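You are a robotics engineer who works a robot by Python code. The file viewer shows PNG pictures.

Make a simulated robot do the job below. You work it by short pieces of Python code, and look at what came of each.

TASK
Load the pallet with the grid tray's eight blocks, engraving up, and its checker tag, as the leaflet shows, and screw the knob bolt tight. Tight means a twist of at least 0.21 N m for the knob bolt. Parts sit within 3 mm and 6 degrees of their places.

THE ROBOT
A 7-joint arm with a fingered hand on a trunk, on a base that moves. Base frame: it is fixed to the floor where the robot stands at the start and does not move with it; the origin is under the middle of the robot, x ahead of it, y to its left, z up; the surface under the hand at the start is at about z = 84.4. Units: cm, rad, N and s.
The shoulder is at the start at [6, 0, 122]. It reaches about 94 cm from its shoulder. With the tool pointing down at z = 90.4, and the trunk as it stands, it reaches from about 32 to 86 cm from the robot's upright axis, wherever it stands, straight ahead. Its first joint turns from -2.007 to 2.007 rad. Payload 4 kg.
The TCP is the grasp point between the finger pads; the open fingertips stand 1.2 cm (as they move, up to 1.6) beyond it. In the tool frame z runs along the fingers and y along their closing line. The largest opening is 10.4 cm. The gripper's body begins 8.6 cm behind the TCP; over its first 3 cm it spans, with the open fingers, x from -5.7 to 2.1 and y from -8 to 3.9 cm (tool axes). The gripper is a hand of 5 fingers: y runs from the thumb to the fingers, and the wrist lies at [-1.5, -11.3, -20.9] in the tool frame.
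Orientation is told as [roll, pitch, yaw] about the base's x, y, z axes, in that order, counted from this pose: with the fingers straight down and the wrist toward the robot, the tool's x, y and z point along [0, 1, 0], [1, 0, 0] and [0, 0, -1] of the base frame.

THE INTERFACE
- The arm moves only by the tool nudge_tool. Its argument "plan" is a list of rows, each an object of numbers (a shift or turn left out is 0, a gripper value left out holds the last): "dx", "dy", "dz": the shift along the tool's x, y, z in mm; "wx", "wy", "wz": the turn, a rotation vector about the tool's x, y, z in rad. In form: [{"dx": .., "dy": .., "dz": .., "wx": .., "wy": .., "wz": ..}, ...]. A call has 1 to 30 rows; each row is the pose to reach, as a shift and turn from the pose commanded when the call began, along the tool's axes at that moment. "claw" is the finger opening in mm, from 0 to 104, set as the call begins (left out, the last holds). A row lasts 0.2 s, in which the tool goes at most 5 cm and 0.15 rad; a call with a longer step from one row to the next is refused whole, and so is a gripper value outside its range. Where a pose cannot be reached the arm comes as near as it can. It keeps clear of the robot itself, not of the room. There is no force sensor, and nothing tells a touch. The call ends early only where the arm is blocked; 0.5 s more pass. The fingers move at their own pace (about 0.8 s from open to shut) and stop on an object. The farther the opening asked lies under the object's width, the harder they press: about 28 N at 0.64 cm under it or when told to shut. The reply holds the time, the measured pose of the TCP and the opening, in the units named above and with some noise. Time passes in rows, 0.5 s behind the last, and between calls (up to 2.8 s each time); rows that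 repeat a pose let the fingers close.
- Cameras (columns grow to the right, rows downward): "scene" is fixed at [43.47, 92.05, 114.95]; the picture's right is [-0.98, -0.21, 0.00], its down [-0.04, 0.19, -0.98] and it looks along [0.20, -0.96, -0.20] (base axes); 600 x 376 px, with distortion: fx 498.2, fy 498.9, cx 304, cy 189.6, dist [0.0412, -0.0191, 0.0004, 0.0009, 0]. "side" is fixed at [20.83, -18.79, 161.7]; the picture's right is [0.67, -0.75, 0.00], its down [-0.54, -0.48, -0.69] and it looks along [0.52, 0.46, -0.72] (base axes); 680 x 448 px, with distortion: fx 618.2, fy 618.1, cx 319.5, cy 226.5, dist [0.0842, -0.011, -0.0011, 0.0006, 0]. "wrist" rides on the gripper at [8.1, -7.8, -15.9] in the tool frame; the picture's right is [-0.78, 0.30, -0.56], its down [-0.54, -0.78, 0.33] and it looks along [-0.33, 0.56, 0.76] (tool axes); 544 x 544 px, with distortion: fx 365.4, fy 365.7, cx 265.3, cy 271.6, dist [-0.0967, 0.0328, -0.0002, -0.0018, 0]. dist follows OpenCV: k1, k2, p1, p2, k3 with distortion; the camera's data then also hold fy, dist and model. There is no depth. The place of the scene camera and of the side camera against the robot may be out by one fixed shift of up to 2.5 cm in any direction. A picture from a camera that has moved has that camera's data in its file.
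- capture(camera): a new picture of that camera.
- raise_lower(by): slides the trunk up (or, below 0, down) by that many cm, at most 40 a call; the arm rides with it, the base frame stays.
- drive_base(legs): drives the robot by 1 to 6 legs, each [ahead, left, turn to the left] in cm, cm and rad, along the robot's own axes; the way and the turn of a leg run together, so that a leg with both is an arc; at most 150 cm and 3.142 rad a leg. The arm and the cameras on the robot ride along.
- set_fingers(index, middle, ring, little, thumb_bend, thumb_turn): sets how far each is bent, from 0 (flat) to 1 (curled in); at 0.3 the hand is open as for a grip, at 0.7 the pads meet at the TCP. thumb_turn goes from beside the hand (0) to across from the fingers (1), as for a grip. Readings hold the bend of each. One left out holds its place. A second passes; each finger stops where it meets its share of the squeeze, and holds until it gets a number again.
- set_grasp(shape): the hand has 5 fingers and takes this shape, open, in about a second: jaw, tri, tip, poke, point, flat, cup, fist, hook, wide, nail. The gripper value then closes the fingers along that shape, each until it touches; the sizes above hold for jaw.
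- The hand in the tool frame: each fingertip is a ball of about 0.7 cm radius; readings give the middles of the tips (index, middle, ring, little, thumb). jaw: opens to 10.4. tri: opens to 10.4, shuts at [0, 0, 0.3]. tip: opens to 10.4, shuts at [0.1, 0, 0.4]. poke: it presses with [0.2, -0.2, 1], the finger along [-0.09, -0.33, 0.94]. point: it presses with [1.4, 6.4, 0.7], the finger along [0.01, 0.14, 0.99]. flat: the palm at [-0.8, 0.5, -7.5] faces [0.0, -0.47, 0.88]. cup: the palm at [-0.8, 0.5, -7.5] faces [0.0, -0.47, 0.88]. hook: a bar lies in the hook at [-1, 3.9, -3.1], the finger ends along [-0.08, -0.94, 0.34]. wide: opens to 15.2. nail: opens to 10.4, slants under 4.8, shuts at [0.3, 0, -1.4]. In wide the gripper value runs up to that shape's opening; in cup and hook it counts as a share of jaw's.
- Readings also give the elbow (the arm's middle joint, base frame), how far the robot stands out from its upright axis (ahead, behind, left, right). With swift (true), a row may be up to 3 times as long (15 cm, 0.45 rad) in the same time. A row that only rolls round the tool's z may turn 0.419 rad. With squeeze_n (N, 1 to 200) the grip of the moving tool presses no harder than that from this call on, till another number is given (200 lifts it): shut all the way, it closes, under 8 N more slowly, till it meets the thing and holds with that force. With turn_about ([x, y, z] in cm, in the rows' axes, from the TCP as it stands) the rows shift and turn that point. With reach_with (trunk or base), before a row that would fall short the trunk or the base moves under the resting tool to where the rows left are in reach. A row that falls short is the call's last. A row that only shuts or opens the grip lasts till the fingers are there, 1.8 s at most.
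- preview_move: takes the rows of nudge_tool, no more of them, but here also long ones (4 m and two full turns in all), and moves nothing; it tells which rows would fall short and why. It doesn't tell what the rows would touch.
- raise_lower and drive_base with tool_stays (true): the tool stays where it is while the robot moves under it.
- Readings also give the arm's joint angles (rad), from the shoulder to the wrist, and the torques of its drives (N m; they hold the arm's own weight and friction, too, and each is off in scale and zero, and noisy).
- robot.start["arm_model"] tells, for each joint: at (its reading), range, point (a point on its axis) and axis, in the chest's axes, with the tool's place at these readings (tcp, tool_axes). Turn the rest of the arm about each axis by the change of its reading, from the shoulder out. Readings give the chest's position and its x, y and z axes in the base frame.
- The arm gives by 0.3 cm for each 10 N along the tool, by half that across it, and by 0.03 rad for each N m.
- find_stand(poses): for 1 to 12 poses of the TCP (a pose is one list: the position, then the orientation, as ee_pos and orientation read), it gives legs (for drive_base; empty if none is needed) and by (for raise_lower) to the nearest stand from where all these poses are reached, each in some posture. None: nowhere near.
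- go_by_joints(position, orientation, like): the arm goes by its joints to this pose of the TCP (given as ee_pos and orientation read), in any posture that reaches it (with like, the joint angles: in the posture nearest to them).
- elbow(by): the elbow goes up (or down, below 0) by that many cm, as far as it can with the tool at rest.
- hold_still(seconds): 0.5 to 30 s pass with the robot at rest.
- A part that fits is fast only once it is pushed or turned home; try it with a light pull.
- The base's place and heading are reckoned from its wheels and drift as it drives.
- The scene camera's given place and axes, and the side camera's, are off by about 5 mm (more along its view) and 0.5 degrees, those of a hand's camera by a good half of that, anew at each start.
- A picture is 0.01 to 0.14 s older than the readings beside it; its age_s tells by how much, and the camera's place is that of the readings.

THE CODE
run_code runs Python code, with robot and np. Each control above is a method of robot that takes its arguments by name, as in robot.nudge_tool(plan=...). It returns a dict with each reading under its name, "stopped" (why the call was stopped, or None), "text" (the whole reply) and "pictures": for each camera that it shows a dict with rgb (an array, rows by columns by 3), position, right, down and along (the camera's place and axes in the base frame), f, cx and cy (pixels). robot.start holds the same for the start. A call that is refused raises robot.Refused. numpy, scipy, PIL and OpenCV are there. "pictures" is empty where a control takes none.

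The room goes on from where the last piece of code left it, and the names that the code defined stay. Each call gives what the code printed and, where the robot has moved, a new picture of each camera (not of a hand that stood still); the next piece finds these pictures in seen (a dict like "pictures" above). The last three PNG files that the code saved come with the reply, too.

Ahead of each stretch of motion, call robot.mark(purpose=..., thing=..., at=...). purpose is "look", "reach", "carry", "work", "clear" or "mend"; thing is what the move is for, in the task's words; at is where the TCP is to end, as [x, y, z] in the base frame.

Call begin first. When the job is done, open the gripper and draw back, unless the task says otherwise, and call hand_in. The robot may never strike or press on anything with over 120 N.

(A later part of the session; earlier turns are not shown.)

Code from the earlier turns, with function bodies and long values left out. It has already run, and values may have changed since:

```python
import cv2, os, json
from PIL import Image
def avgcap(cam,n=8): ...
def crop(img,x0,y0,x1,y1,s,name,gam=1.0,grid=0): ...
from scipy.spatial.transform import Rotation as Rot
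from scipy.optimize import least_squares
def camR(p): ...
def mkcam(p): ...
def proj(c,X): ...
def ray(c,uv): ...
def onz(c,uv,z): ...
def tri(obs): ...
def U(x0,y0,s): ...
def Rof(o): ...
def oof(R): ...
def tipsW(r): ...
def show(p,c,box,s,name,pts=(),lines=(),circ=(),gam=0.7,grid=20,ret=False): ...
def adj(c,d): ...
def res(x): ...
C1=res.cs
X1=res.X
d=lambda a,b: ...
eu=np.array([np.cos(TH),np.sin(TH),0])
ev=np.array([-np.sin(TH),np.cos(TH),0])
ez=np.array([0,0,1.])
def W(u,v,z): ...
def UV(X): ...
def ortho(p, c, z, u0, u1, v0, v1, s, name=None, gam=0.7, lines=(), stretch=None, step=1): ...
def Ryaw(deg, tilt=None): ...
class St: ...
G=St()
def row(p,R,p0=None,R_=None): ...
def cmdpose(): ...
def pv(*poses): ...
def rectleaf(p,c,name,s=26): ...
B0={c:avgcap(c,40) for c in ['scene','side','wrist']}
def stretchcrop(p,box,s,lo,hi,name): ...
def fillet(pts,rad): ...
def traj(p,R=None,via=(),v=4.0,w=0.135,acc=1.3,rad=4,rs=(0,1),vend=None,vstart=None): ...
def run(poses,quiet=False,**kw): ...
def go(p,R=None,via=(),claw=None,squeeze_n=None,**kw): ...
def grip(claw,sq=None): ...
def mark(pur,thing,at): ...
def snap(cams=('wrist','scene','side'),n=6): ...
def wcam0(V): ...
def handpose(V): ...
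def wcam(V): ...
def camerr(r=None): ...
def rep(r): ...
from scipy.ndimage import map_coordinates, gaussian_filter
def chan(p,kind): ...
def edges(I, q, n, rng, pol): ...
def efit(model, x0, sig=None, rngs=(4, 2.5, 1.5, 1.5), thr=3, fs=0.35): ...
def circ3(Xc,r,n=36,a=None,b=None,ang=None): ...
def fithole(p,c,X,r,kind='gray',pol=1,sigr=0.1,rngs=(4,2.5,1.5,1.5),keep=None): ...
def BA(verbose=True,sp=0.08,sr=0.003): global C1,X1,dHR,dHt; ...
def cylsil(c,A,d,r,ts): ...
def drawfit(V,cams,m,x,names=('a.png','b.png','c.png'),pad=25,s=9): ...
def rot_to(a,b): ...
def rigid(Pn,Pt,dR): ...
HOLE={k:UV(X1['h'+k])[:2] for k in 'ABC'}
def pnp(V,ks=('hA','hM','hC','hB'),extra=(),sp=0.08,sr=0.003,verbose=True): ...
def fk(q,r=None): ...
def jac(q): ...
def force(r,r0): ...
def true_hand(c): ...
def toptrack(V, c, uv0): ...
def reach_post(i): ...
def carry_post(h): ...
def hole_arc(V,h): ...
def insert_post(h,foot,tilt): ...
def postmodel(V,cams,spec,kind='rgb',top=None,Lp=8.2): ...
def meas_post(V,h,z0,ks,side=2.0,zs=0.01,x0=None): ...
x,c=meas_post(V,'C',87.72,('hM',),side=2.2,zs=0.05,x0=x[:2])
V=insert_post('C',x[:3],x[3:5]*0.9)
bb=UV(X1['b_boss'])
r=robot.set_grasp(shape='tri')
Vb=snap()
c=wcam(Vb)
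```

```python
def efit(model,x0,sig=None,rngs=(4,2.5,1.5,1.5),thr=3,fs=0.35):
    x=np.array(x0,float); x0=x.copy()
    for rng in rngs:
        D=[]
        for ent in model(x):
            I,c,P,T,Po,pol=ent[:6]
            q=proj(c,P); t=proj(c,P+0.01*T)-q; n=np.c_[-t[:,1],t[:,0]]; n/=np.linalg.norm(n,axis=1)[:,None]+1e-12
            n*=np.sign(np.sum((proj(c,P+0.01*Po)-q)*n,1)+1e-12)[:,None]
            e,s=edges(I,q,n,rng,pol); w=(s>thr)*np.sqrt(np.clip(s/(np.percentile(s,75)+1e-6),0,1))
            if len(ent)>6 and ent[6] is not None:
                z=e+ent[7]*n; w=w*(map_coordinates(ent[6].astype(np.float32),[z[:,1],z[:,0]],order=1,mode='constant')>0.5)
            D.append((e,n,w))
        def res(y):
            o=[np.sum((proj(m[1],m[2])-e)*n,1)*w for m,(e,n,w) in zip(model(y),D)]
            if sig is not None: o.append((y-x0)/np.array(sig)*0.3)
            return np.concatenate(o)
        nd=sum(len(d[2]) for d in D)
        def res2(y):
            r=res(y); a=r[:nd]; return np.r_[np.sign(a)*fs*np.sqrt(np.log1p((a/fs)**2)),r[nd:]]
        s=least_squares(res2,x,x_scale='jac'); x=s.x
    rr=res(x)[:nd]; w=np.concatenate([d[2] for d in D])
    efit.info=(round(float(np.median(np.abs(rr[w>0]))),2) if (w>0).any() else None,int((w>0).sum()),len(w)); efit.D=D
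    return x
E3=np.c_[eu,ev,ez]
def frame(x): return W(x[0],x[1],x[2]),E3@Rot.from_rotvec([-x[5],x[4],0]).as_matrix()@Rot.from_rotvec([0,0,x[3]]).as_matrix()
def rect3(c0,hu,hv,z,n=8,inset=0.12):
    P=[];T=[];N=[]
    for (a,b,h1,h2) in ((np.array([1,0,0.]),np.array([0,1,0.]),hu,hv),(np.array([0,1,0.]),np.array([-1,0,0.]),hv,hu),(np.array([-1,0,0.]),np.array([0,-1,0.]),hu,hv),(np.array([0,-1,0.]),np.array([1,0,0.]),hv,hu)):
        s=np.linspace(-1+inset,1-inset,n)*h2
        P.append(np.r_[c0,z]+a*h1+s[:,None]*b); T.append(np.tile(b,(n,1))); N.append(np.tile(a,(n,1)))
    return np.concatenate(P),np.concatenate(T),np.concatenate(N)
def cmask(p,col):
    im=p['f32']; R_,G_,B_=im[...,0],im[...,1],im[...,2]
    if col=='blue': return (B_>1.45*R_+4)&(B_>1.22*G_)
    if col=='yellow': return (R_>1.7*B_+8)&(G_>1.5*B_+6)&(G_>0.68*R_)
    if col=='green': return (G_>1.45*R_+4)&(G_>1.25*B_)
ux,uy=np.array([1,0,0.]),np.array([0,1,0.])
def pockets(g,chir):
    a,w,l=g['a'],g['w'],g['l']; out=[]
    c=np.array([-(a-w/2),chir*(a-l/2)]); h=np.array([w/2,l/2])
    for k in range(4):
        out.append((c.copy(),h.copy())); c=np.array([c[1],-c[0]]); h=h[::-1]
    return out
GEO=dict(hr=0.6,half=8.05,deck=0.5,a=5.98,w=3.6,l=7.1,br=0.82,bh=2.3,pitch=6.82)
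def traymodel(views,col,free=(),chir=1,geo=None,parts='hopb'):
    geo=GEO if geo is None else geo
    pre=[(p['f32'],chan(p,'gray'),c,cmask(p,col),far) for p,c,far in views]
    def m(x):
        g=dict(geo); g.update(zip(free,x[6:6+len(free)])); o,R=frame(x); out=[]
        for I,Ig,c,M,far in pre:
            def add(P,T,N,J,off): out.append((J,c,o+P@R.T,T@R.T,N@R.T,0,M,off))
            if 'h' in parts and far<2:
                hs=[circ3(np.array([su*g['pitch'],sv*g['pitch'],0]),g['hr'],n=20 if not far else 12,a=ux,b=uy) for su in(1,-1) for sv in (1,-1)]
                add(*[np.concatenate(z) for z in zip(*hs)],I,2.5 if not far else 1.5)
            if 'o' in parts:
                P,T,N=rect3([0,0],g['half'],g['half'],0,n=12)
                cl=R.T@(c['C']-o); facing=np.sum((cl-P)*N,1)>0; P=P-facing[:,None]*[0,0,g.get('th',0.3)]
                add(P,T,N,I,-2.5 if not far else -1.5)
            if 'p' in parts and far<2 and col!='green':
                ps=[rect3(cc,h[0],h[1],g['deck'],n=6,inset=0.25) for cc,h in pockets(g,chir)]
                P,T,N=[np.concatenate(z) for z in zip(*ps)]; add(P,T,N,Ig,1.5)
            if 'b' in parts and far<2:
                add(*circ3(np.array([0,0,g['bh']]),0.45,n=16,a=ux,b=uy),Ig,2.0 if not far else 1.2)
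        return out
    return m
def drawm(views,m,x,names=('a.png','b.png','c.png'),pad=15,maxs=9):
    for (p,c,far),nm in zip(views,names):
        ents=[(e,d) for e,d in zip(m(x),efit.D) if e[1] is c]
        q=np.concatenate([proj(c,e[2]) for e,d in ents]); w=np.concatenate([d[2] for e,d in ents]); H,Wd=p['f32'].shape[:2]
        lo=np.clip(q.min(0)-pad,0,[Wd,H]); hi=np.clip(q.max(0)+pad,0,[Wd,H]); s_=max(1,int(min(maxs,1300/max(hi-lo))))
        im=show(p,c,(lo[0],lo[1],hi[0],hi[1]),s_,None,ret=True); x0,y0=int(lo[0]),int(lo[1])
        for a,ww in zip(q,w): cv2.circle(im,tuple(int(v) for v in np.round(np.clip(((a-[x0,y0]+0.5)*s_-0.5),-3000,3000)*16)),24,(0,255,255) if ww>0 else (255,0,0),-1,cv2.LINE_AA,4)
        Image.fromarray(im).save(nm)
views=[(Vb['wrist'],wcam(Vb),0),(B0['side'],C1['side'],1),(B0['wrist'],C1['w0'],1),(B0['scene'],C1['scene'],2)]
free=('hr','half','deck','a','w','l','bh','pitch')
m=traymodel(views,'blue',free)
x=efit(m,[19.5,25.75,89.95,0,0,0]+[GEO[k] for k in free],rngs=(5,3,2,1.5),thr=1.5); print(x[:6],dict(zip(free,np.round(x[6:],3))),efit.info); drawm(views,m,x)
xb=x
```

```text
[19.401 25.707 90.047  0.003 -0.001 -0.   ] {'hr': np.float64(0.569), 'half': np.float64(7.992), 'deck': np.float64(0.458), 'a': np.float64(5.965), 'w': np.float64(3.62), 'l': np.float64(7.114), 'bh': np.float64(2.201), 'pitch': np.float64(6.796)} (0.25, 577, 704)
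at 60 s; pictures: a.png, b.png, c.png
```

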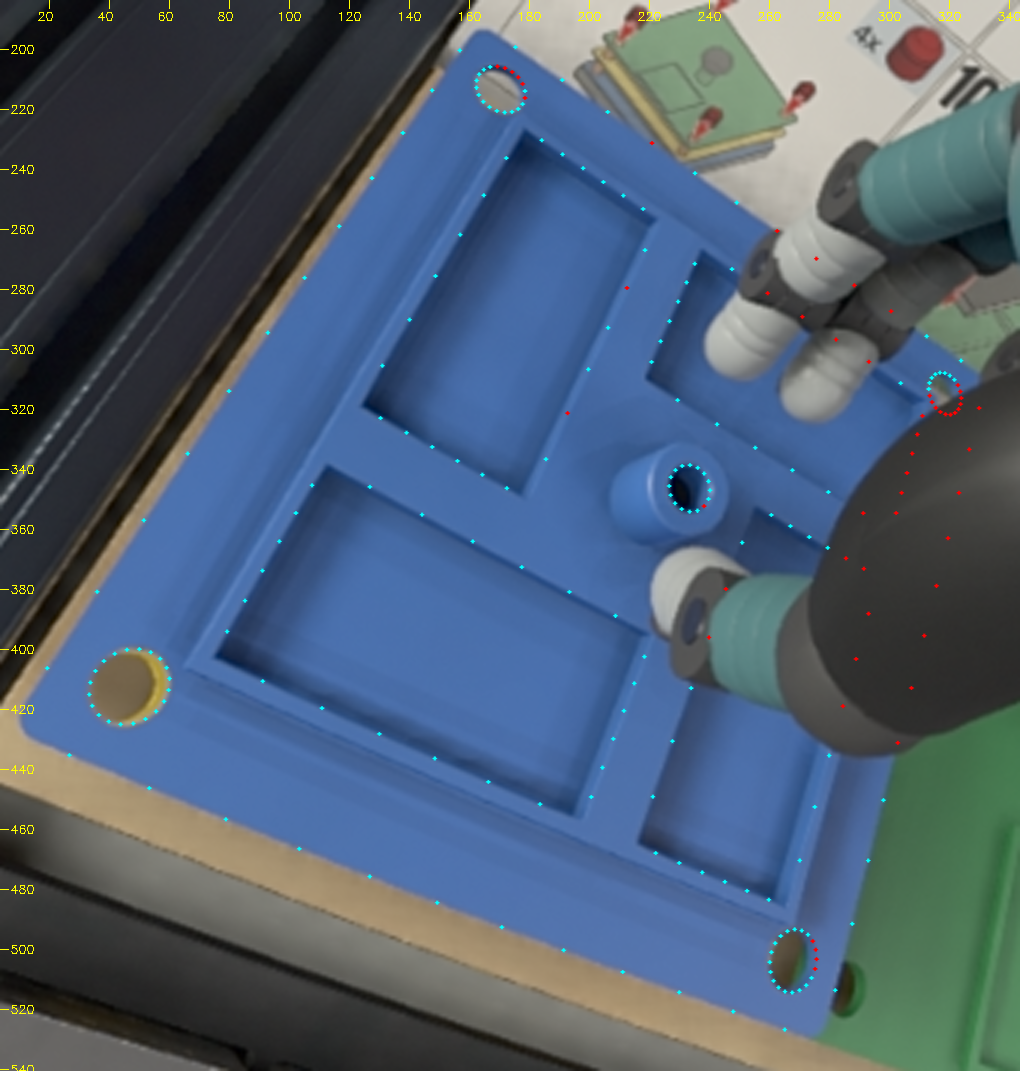

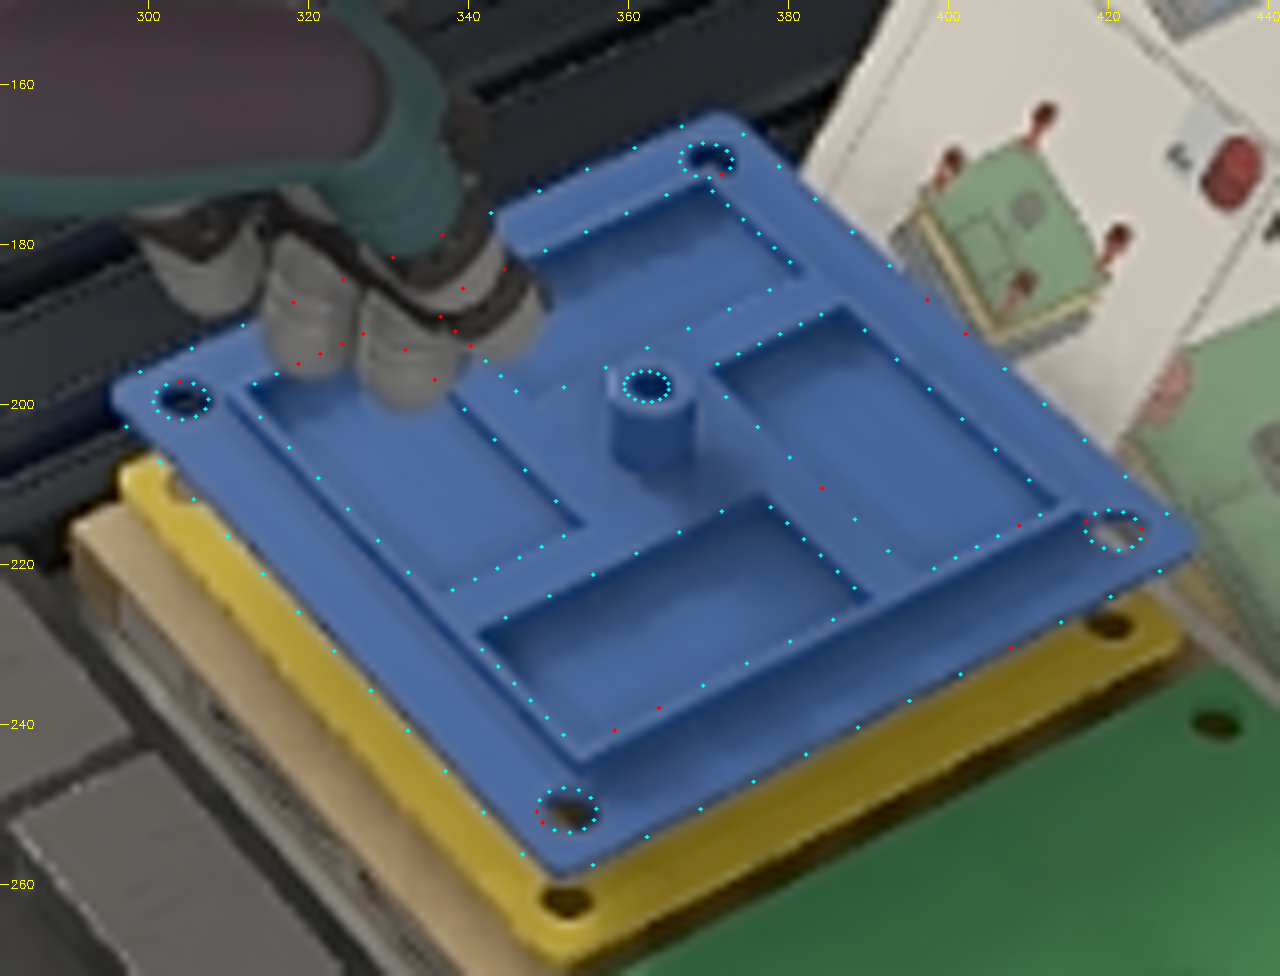

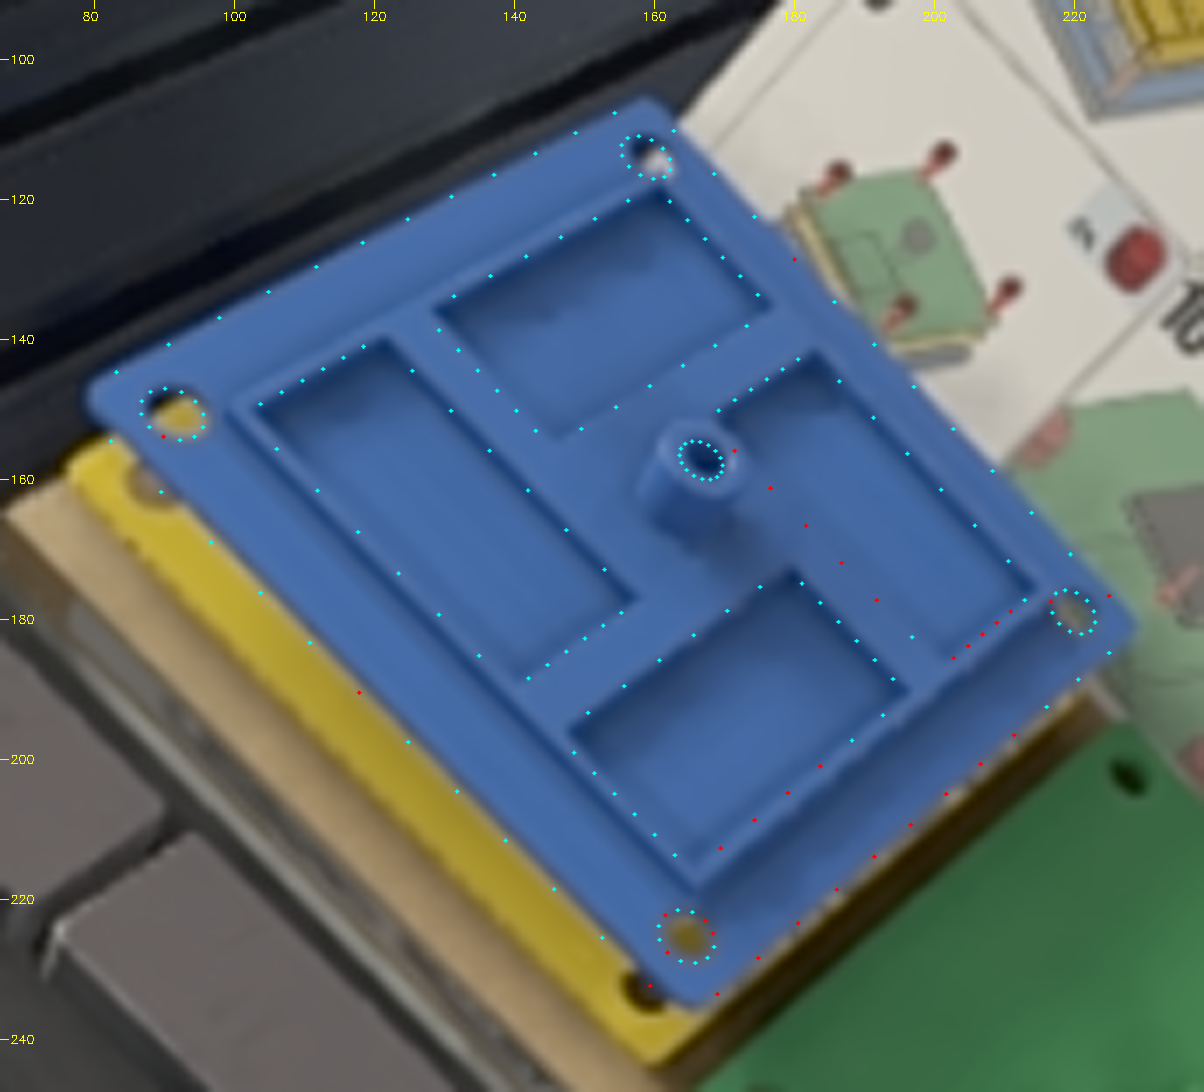

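```python
GEO.update(hr=0.575,half=8.0,deck=0.47,a=5.965,w=3.62,l=7.11,bh=2.2,pitch=6.8,th=0.35)
R=Ryaw(0); p=W(19.40,25.71,91.8)-R@np.array([0.0,0.15,0])
mark('reach','blue tray',p)
go(p,R,v=2)
r=grip(0,16); print(r['fingertips'])
V=snap(); c=wcam(V)
views=[(V['wrist'],c,0)]
m=traymodel(views,'blue')
x=efit(m,xb[:6],rngs=(6,3,2,1.5),thr=1.5); print(x,efit.info); drawm(views,m,x)
show(V['scene'],C1['scene'],(80,190,260,310),7,'b.png')
```

```text
t 61.3 cmd [19.25 25.71 91.8 ] err(uvz) [-0.038  0.016  0.116] rot [-0.002  0.001  0.002] w 3.04 
t 62.8 cmd [19.25 25.71 91.8 ] err(uvz) [ 0.167 -0.072 -0.089] rot [0.001 0.    0.002] w 0.89 
[[0.94, 0.96, 0.39], [-0.78, 1.19, 0.4], [-2.43, -0.7, -5.81], [-3.63, -0.8, -6.55], [-0.02, -1.29, 0.29]]
[19.269 25.836 90.214  0.09   0.019 -0.051] (0.29, 82, 240)
at 63 s; pictures: scene, wrist, side, a.png, b.png
```

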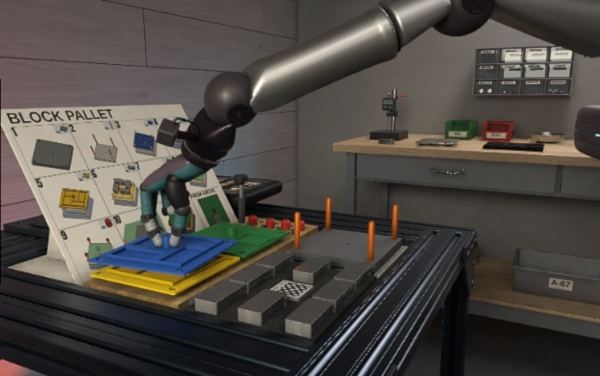

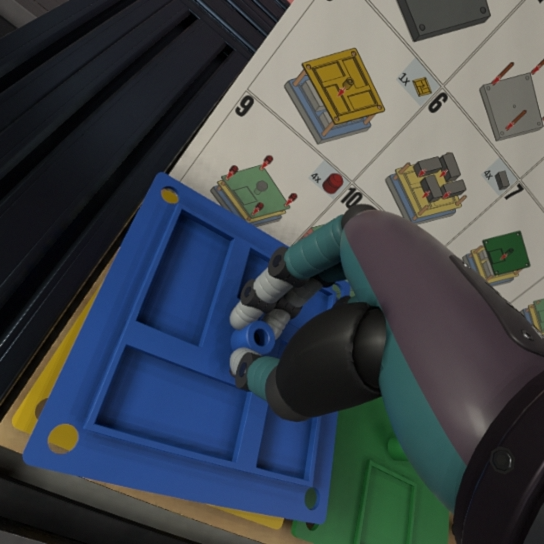

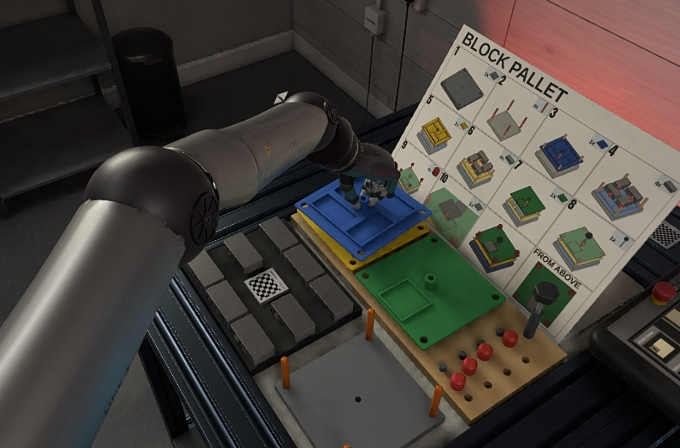

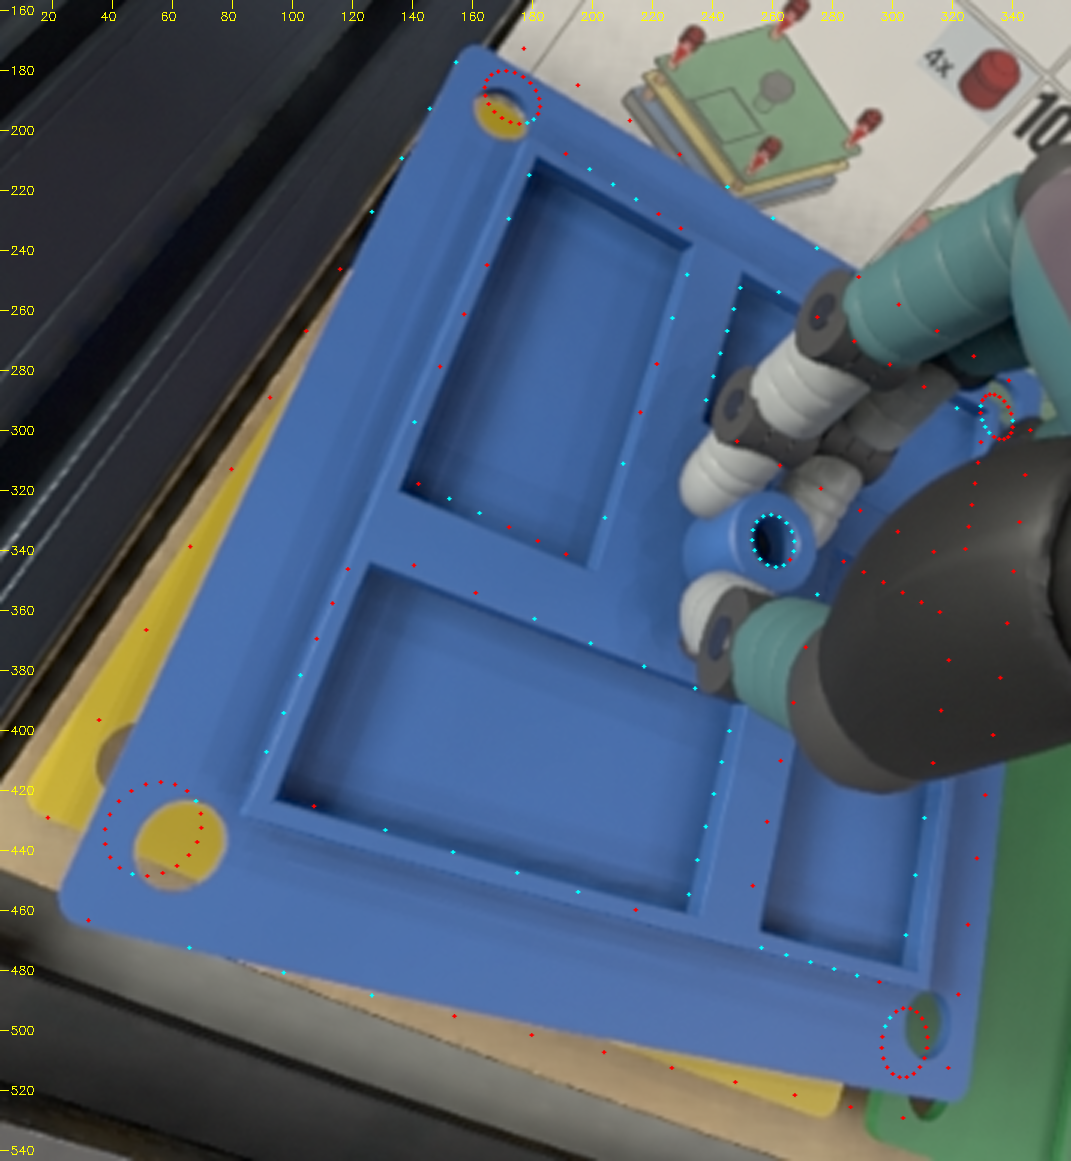

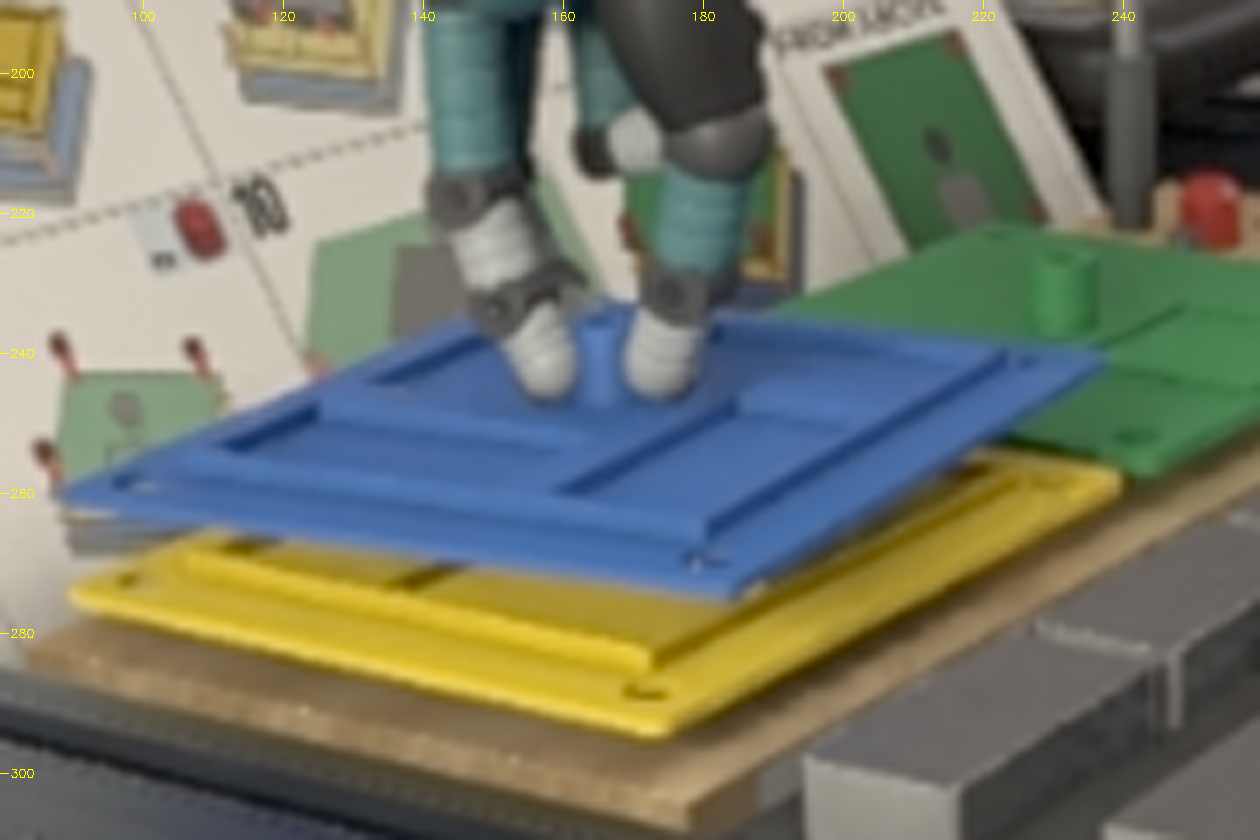

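```python
def fit_tray(views,col,x0,chir=1,yaws=(0,),**kw):
    m=traymodel(views,col,chir=chir,**kw); best=None
    for dy in yaws:
        x=np.array(x0,float); x[3]+=dy
        x=efit(m,x,sig=[.3,.3,.3,.1,.03,.03],rngs=(10,7,5),thr=1.5,fs=2)
        x=efit(m,x,rngs=(3,2,1.5),thr=1.5); sc_=efit.info[1]/(0.15+efit.info[0])
        if best is None or sc_>best[0]: best=(sc_,x,efit.info,efit.D)
    efit.D=best[3]; print('tray',best[1],best[2]); drawm(views,m,best[1]); return best[1]
x=fit_tray(views,'blue',[19.4,25.7,90.05,0.14,0,0])
ph,Rh=handpose(V); o,Rt=frame(x)
TinH=(Rh.T@(o-ph),Rh.T@Rt); print(TinH[0])
CEN=(HOLE['B']+HOLE['C'])/2; YAWB=np.mean([np.arctan2(*(HOLE['A']-HOLE['B'])[::-1]),np.arctan2(*(HOLE['A']-HOLE['C'])[::-1])-np.pi/2]); print(CEN,YAWB)
def hand_for(xt,T):
    o,Rt=frame(xt); Rh=Rt@T[1].T; return o-Rh@T[0],Rh
p,R=hand_for([*CEN,94.5,YAWB,0,0],TinH); print(UV(p),oof(R))
```

```text
tray [19.436 25.589 89.968  0.125 -0.002 -0.002] (0.12, 190, 240)
[-0.05   0.019  1.743]
[-0.023 -0.037] -0.0038993250993363485
[-0.031  0.017 96.243] [-0.001  0.002 -0.38 ]
at 63 s; pictures: a.png
```

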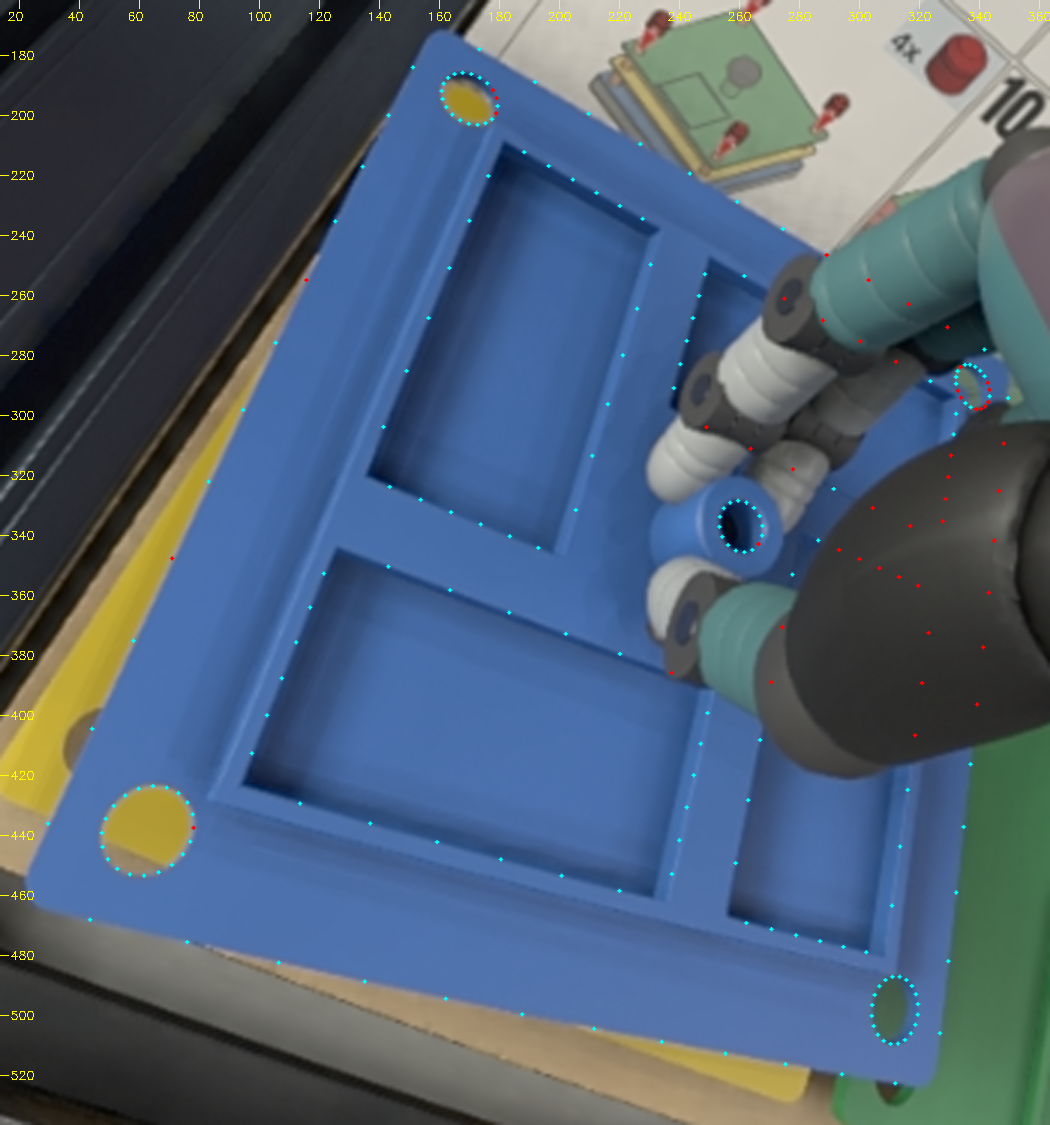

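```python
mark('carry','blue tray',W(*CEN,88.6))
r=go(p,R,via=[np.r_[G.p[:2],98.0],np.r_[p[:2],98.0]],rad=2.0,v=3.2,acc=0.9,rs=(0.15,0.85)); print(r['fingertips'])
V=snap(); c=wcam(V); ph,Rh=handpose(V)
def x_of(o,Rt):
    M=E3.T@Rt; n=M[:,2]; tu,tv=n[0]/n[2],n[1]/n[2]; M2=Rot.from_rotvec([-tv,tu,0]).as_matrix().T@M
    return np.r_[UV(o),np.arctan2(M2[1,0],M2[0,0]),tu,tv]
xp=x_of(ph+Rh@TinH[0],Rh@TinH[1]); print('pred',xp)
xw=fit_tray([(V['wrist'],c,0)],'blue',xp,yaws=(0,-0.05,0.05))
views=[(V['wrist'],c,0),(V['side'],C1['side'],1),(V['scene'],C1['scene'],2)]
x=fit_tray(views,'blue',xw)
```

```text
t 66.5 cmd [-0.031  0.017 96.243] err(uvz) [ 0.026 -0.216  0.01 ] rot [-0.002 -0.004  0.002] w 0.88 
[[0.93, 0.98, 0.38], [-0.73, 1.05, 0.34], [-2.55, -0.43, -6.58], [-3.77, -0.47, -7.07], [0.18, -1.28, 0.2]]
pred [ 0.011 -0.254 94.51  -0.002 -0.004  0.001]
tray [-0.079 -0.24  94.514 -0.083  0.055  0.028] (0.14, 178, 240)
tray [-0.074 -0.239 94.515 -0.083  0.054  0.03 ] (0.22, 333, 496)
at 67 s; pictures: scene, wrist, side, a.png, b.png, c.png
```

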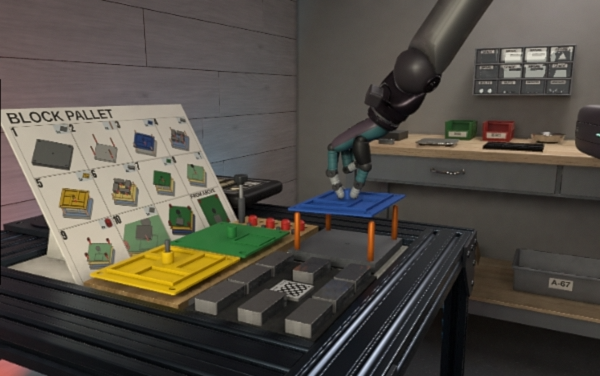

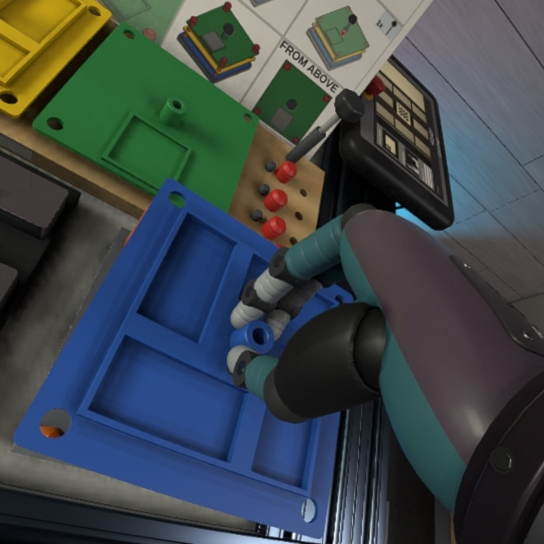

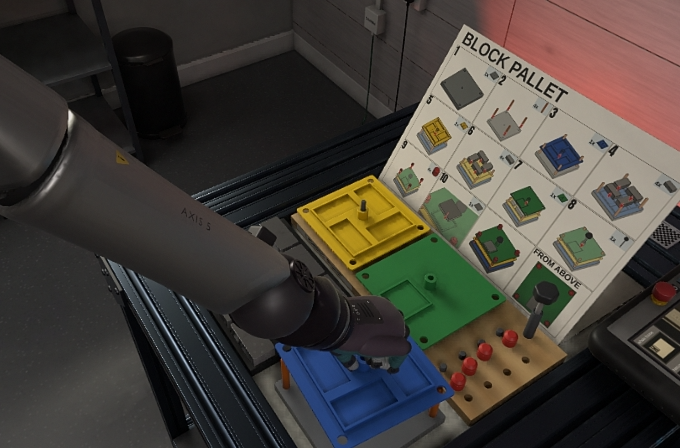

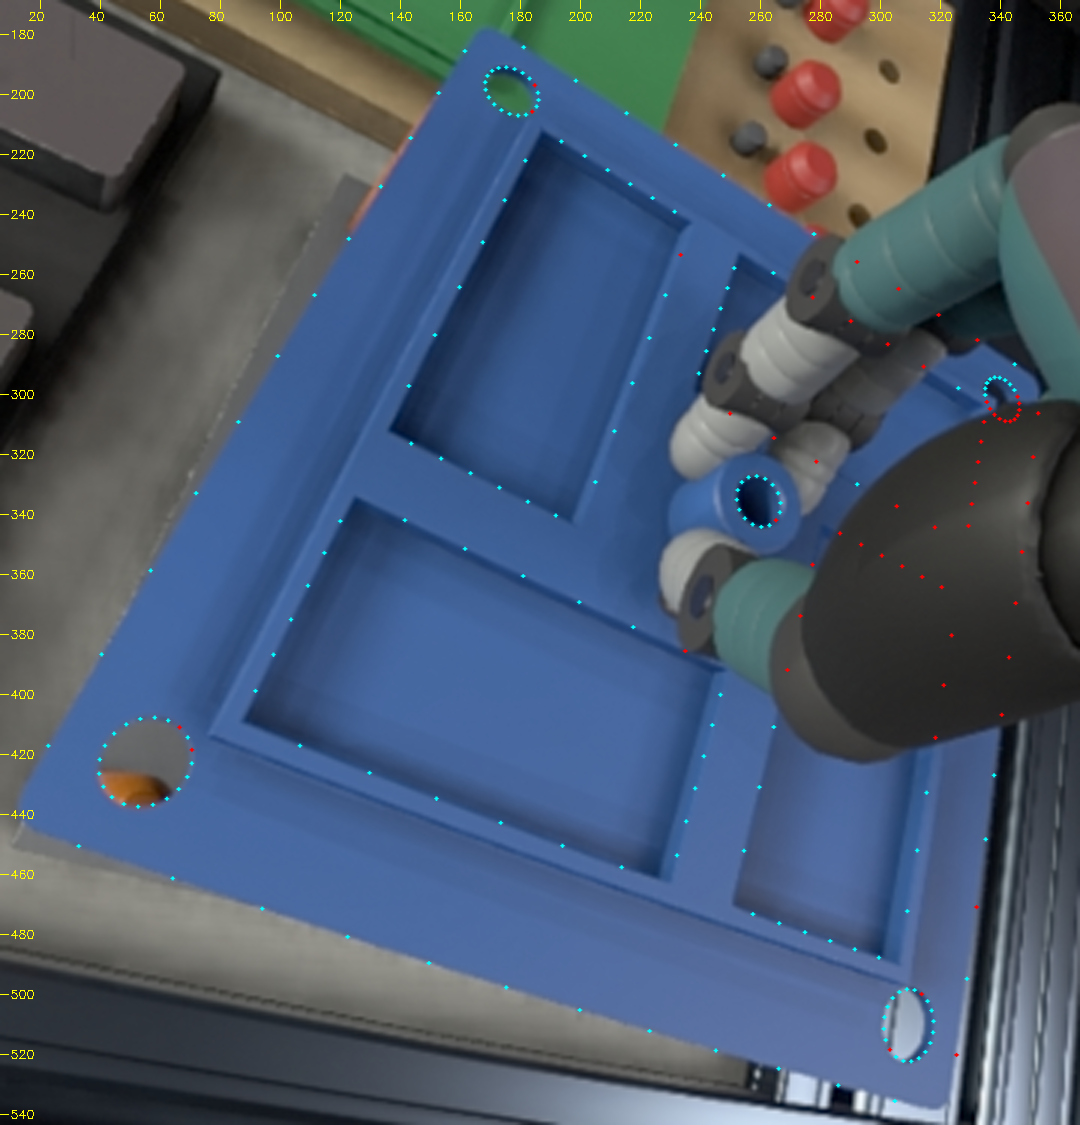

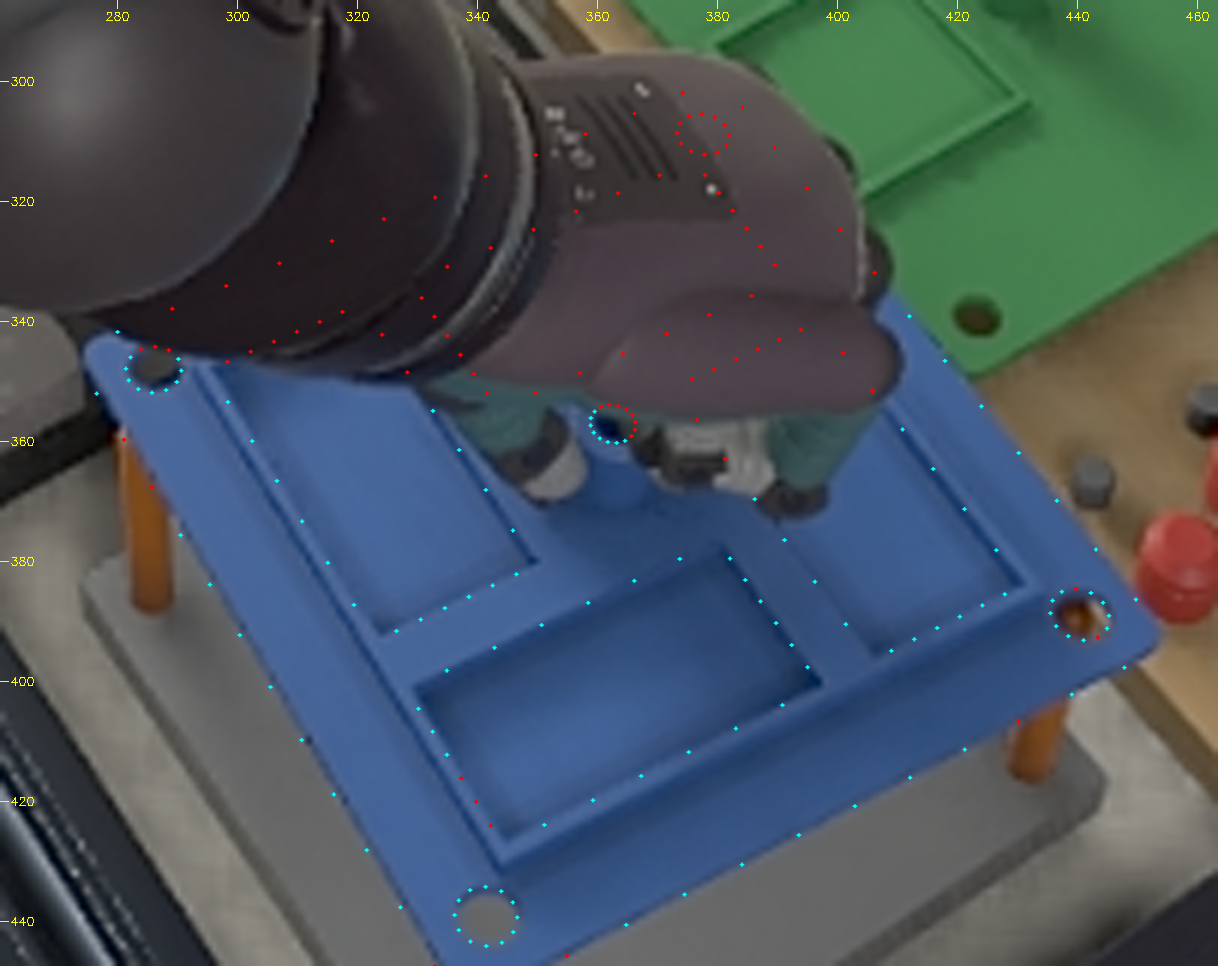

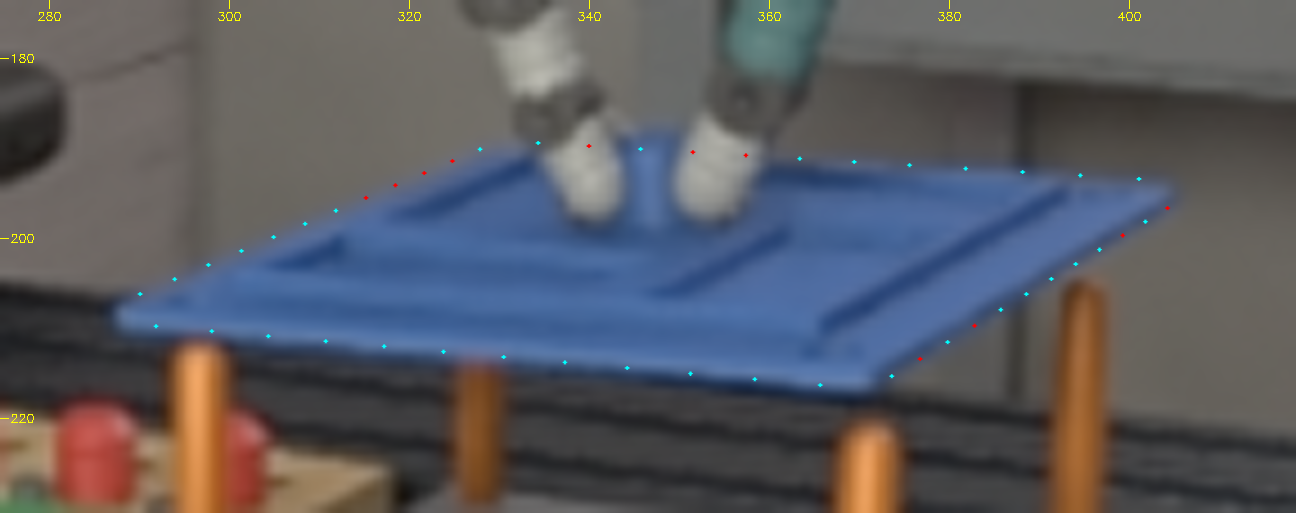

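```python
def move_frame(xn,xt):
    o,Rn=frame(xn); ot,Rt=frame(xt); return rigid(o,ot,Rt@Rn.T)
p,R=move_frame(x,[*CEN,93.85,YAWB,0,0])
def tray_look(col,xp,chir=1,yaws=(0,)):
    V=snap(); c=wcam(V)
    xw=fit_tray([(V['wrist'],c,0)],col,xp,chir=chir,yaws=yaws)
    xs=fit_tray([(V['side'],C1['side'],1),(V['scene'],C1['scene'],2)],col,xw,chir=chir)
    return V,c,xw,xs
def show_posts(V,c,name='a.png',ztop=93.15):
    ims=[]
    for cc,p,s,hw in ((c,V['wrist'],6,25),(C1['side'],V['side'],15,10)):
        rowi=[]
        for h in 'ABCD':
            X=W(*HOLE[h],ztop); q=proj(cc,X); H_,W_=p['f32'].shape[:2]; q=np.clip(q,hw,[W_-hw,H_-hw]).astype(int)
            rowi.append(show(p,cc,(q[0]-hw,q[1]-hw,q[0]+hw,q[1]+hw),s,None,lines=[np.r_[circ3(X,0.3,n=24)[0],circ3(X,0.3,n=24)[0][:1]]],ret=True,grid=0))
        ims.append(np.hstack(rowi))
    Image.fromarray(np.vstack(ims)).save(name)
mid=move_frame(x,[*CEN,94.45,YAWB,0,0])
run([move_frame(x,x+(np.r_[CEN,94.5,YAWB,0,0]-x)*0.4),move_frame(x,x+(np.r_[CEN,94.4,YAWB,0,0]-x)*0.8),move_frame(x,[*CEN,94.1,YAWB,0,0]),(p,R)])
V,c,xw,xs=tray_look('blue',[*CEN,93.85,YAWB,0,0]); show_posts(V,c,'c.png')
```

```text
t 67.9 cmd [-0.09   0.162 95.585] err(uvz) [-0.017 -0.027 -0.089] rot [ 0.001 -0.002  0.001] w 0.85 
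tray [-0.089  0.147 93.737 -0.002 -0.011 -0.005] (0.14, 185, 240)
tray [ 0.039  0.051 93.759 -0.004 -0.004  0.   ] (0.2, 135, 256)
at 68 s; pictures: scene, wrist, side, a.png, b.png, c.png
```

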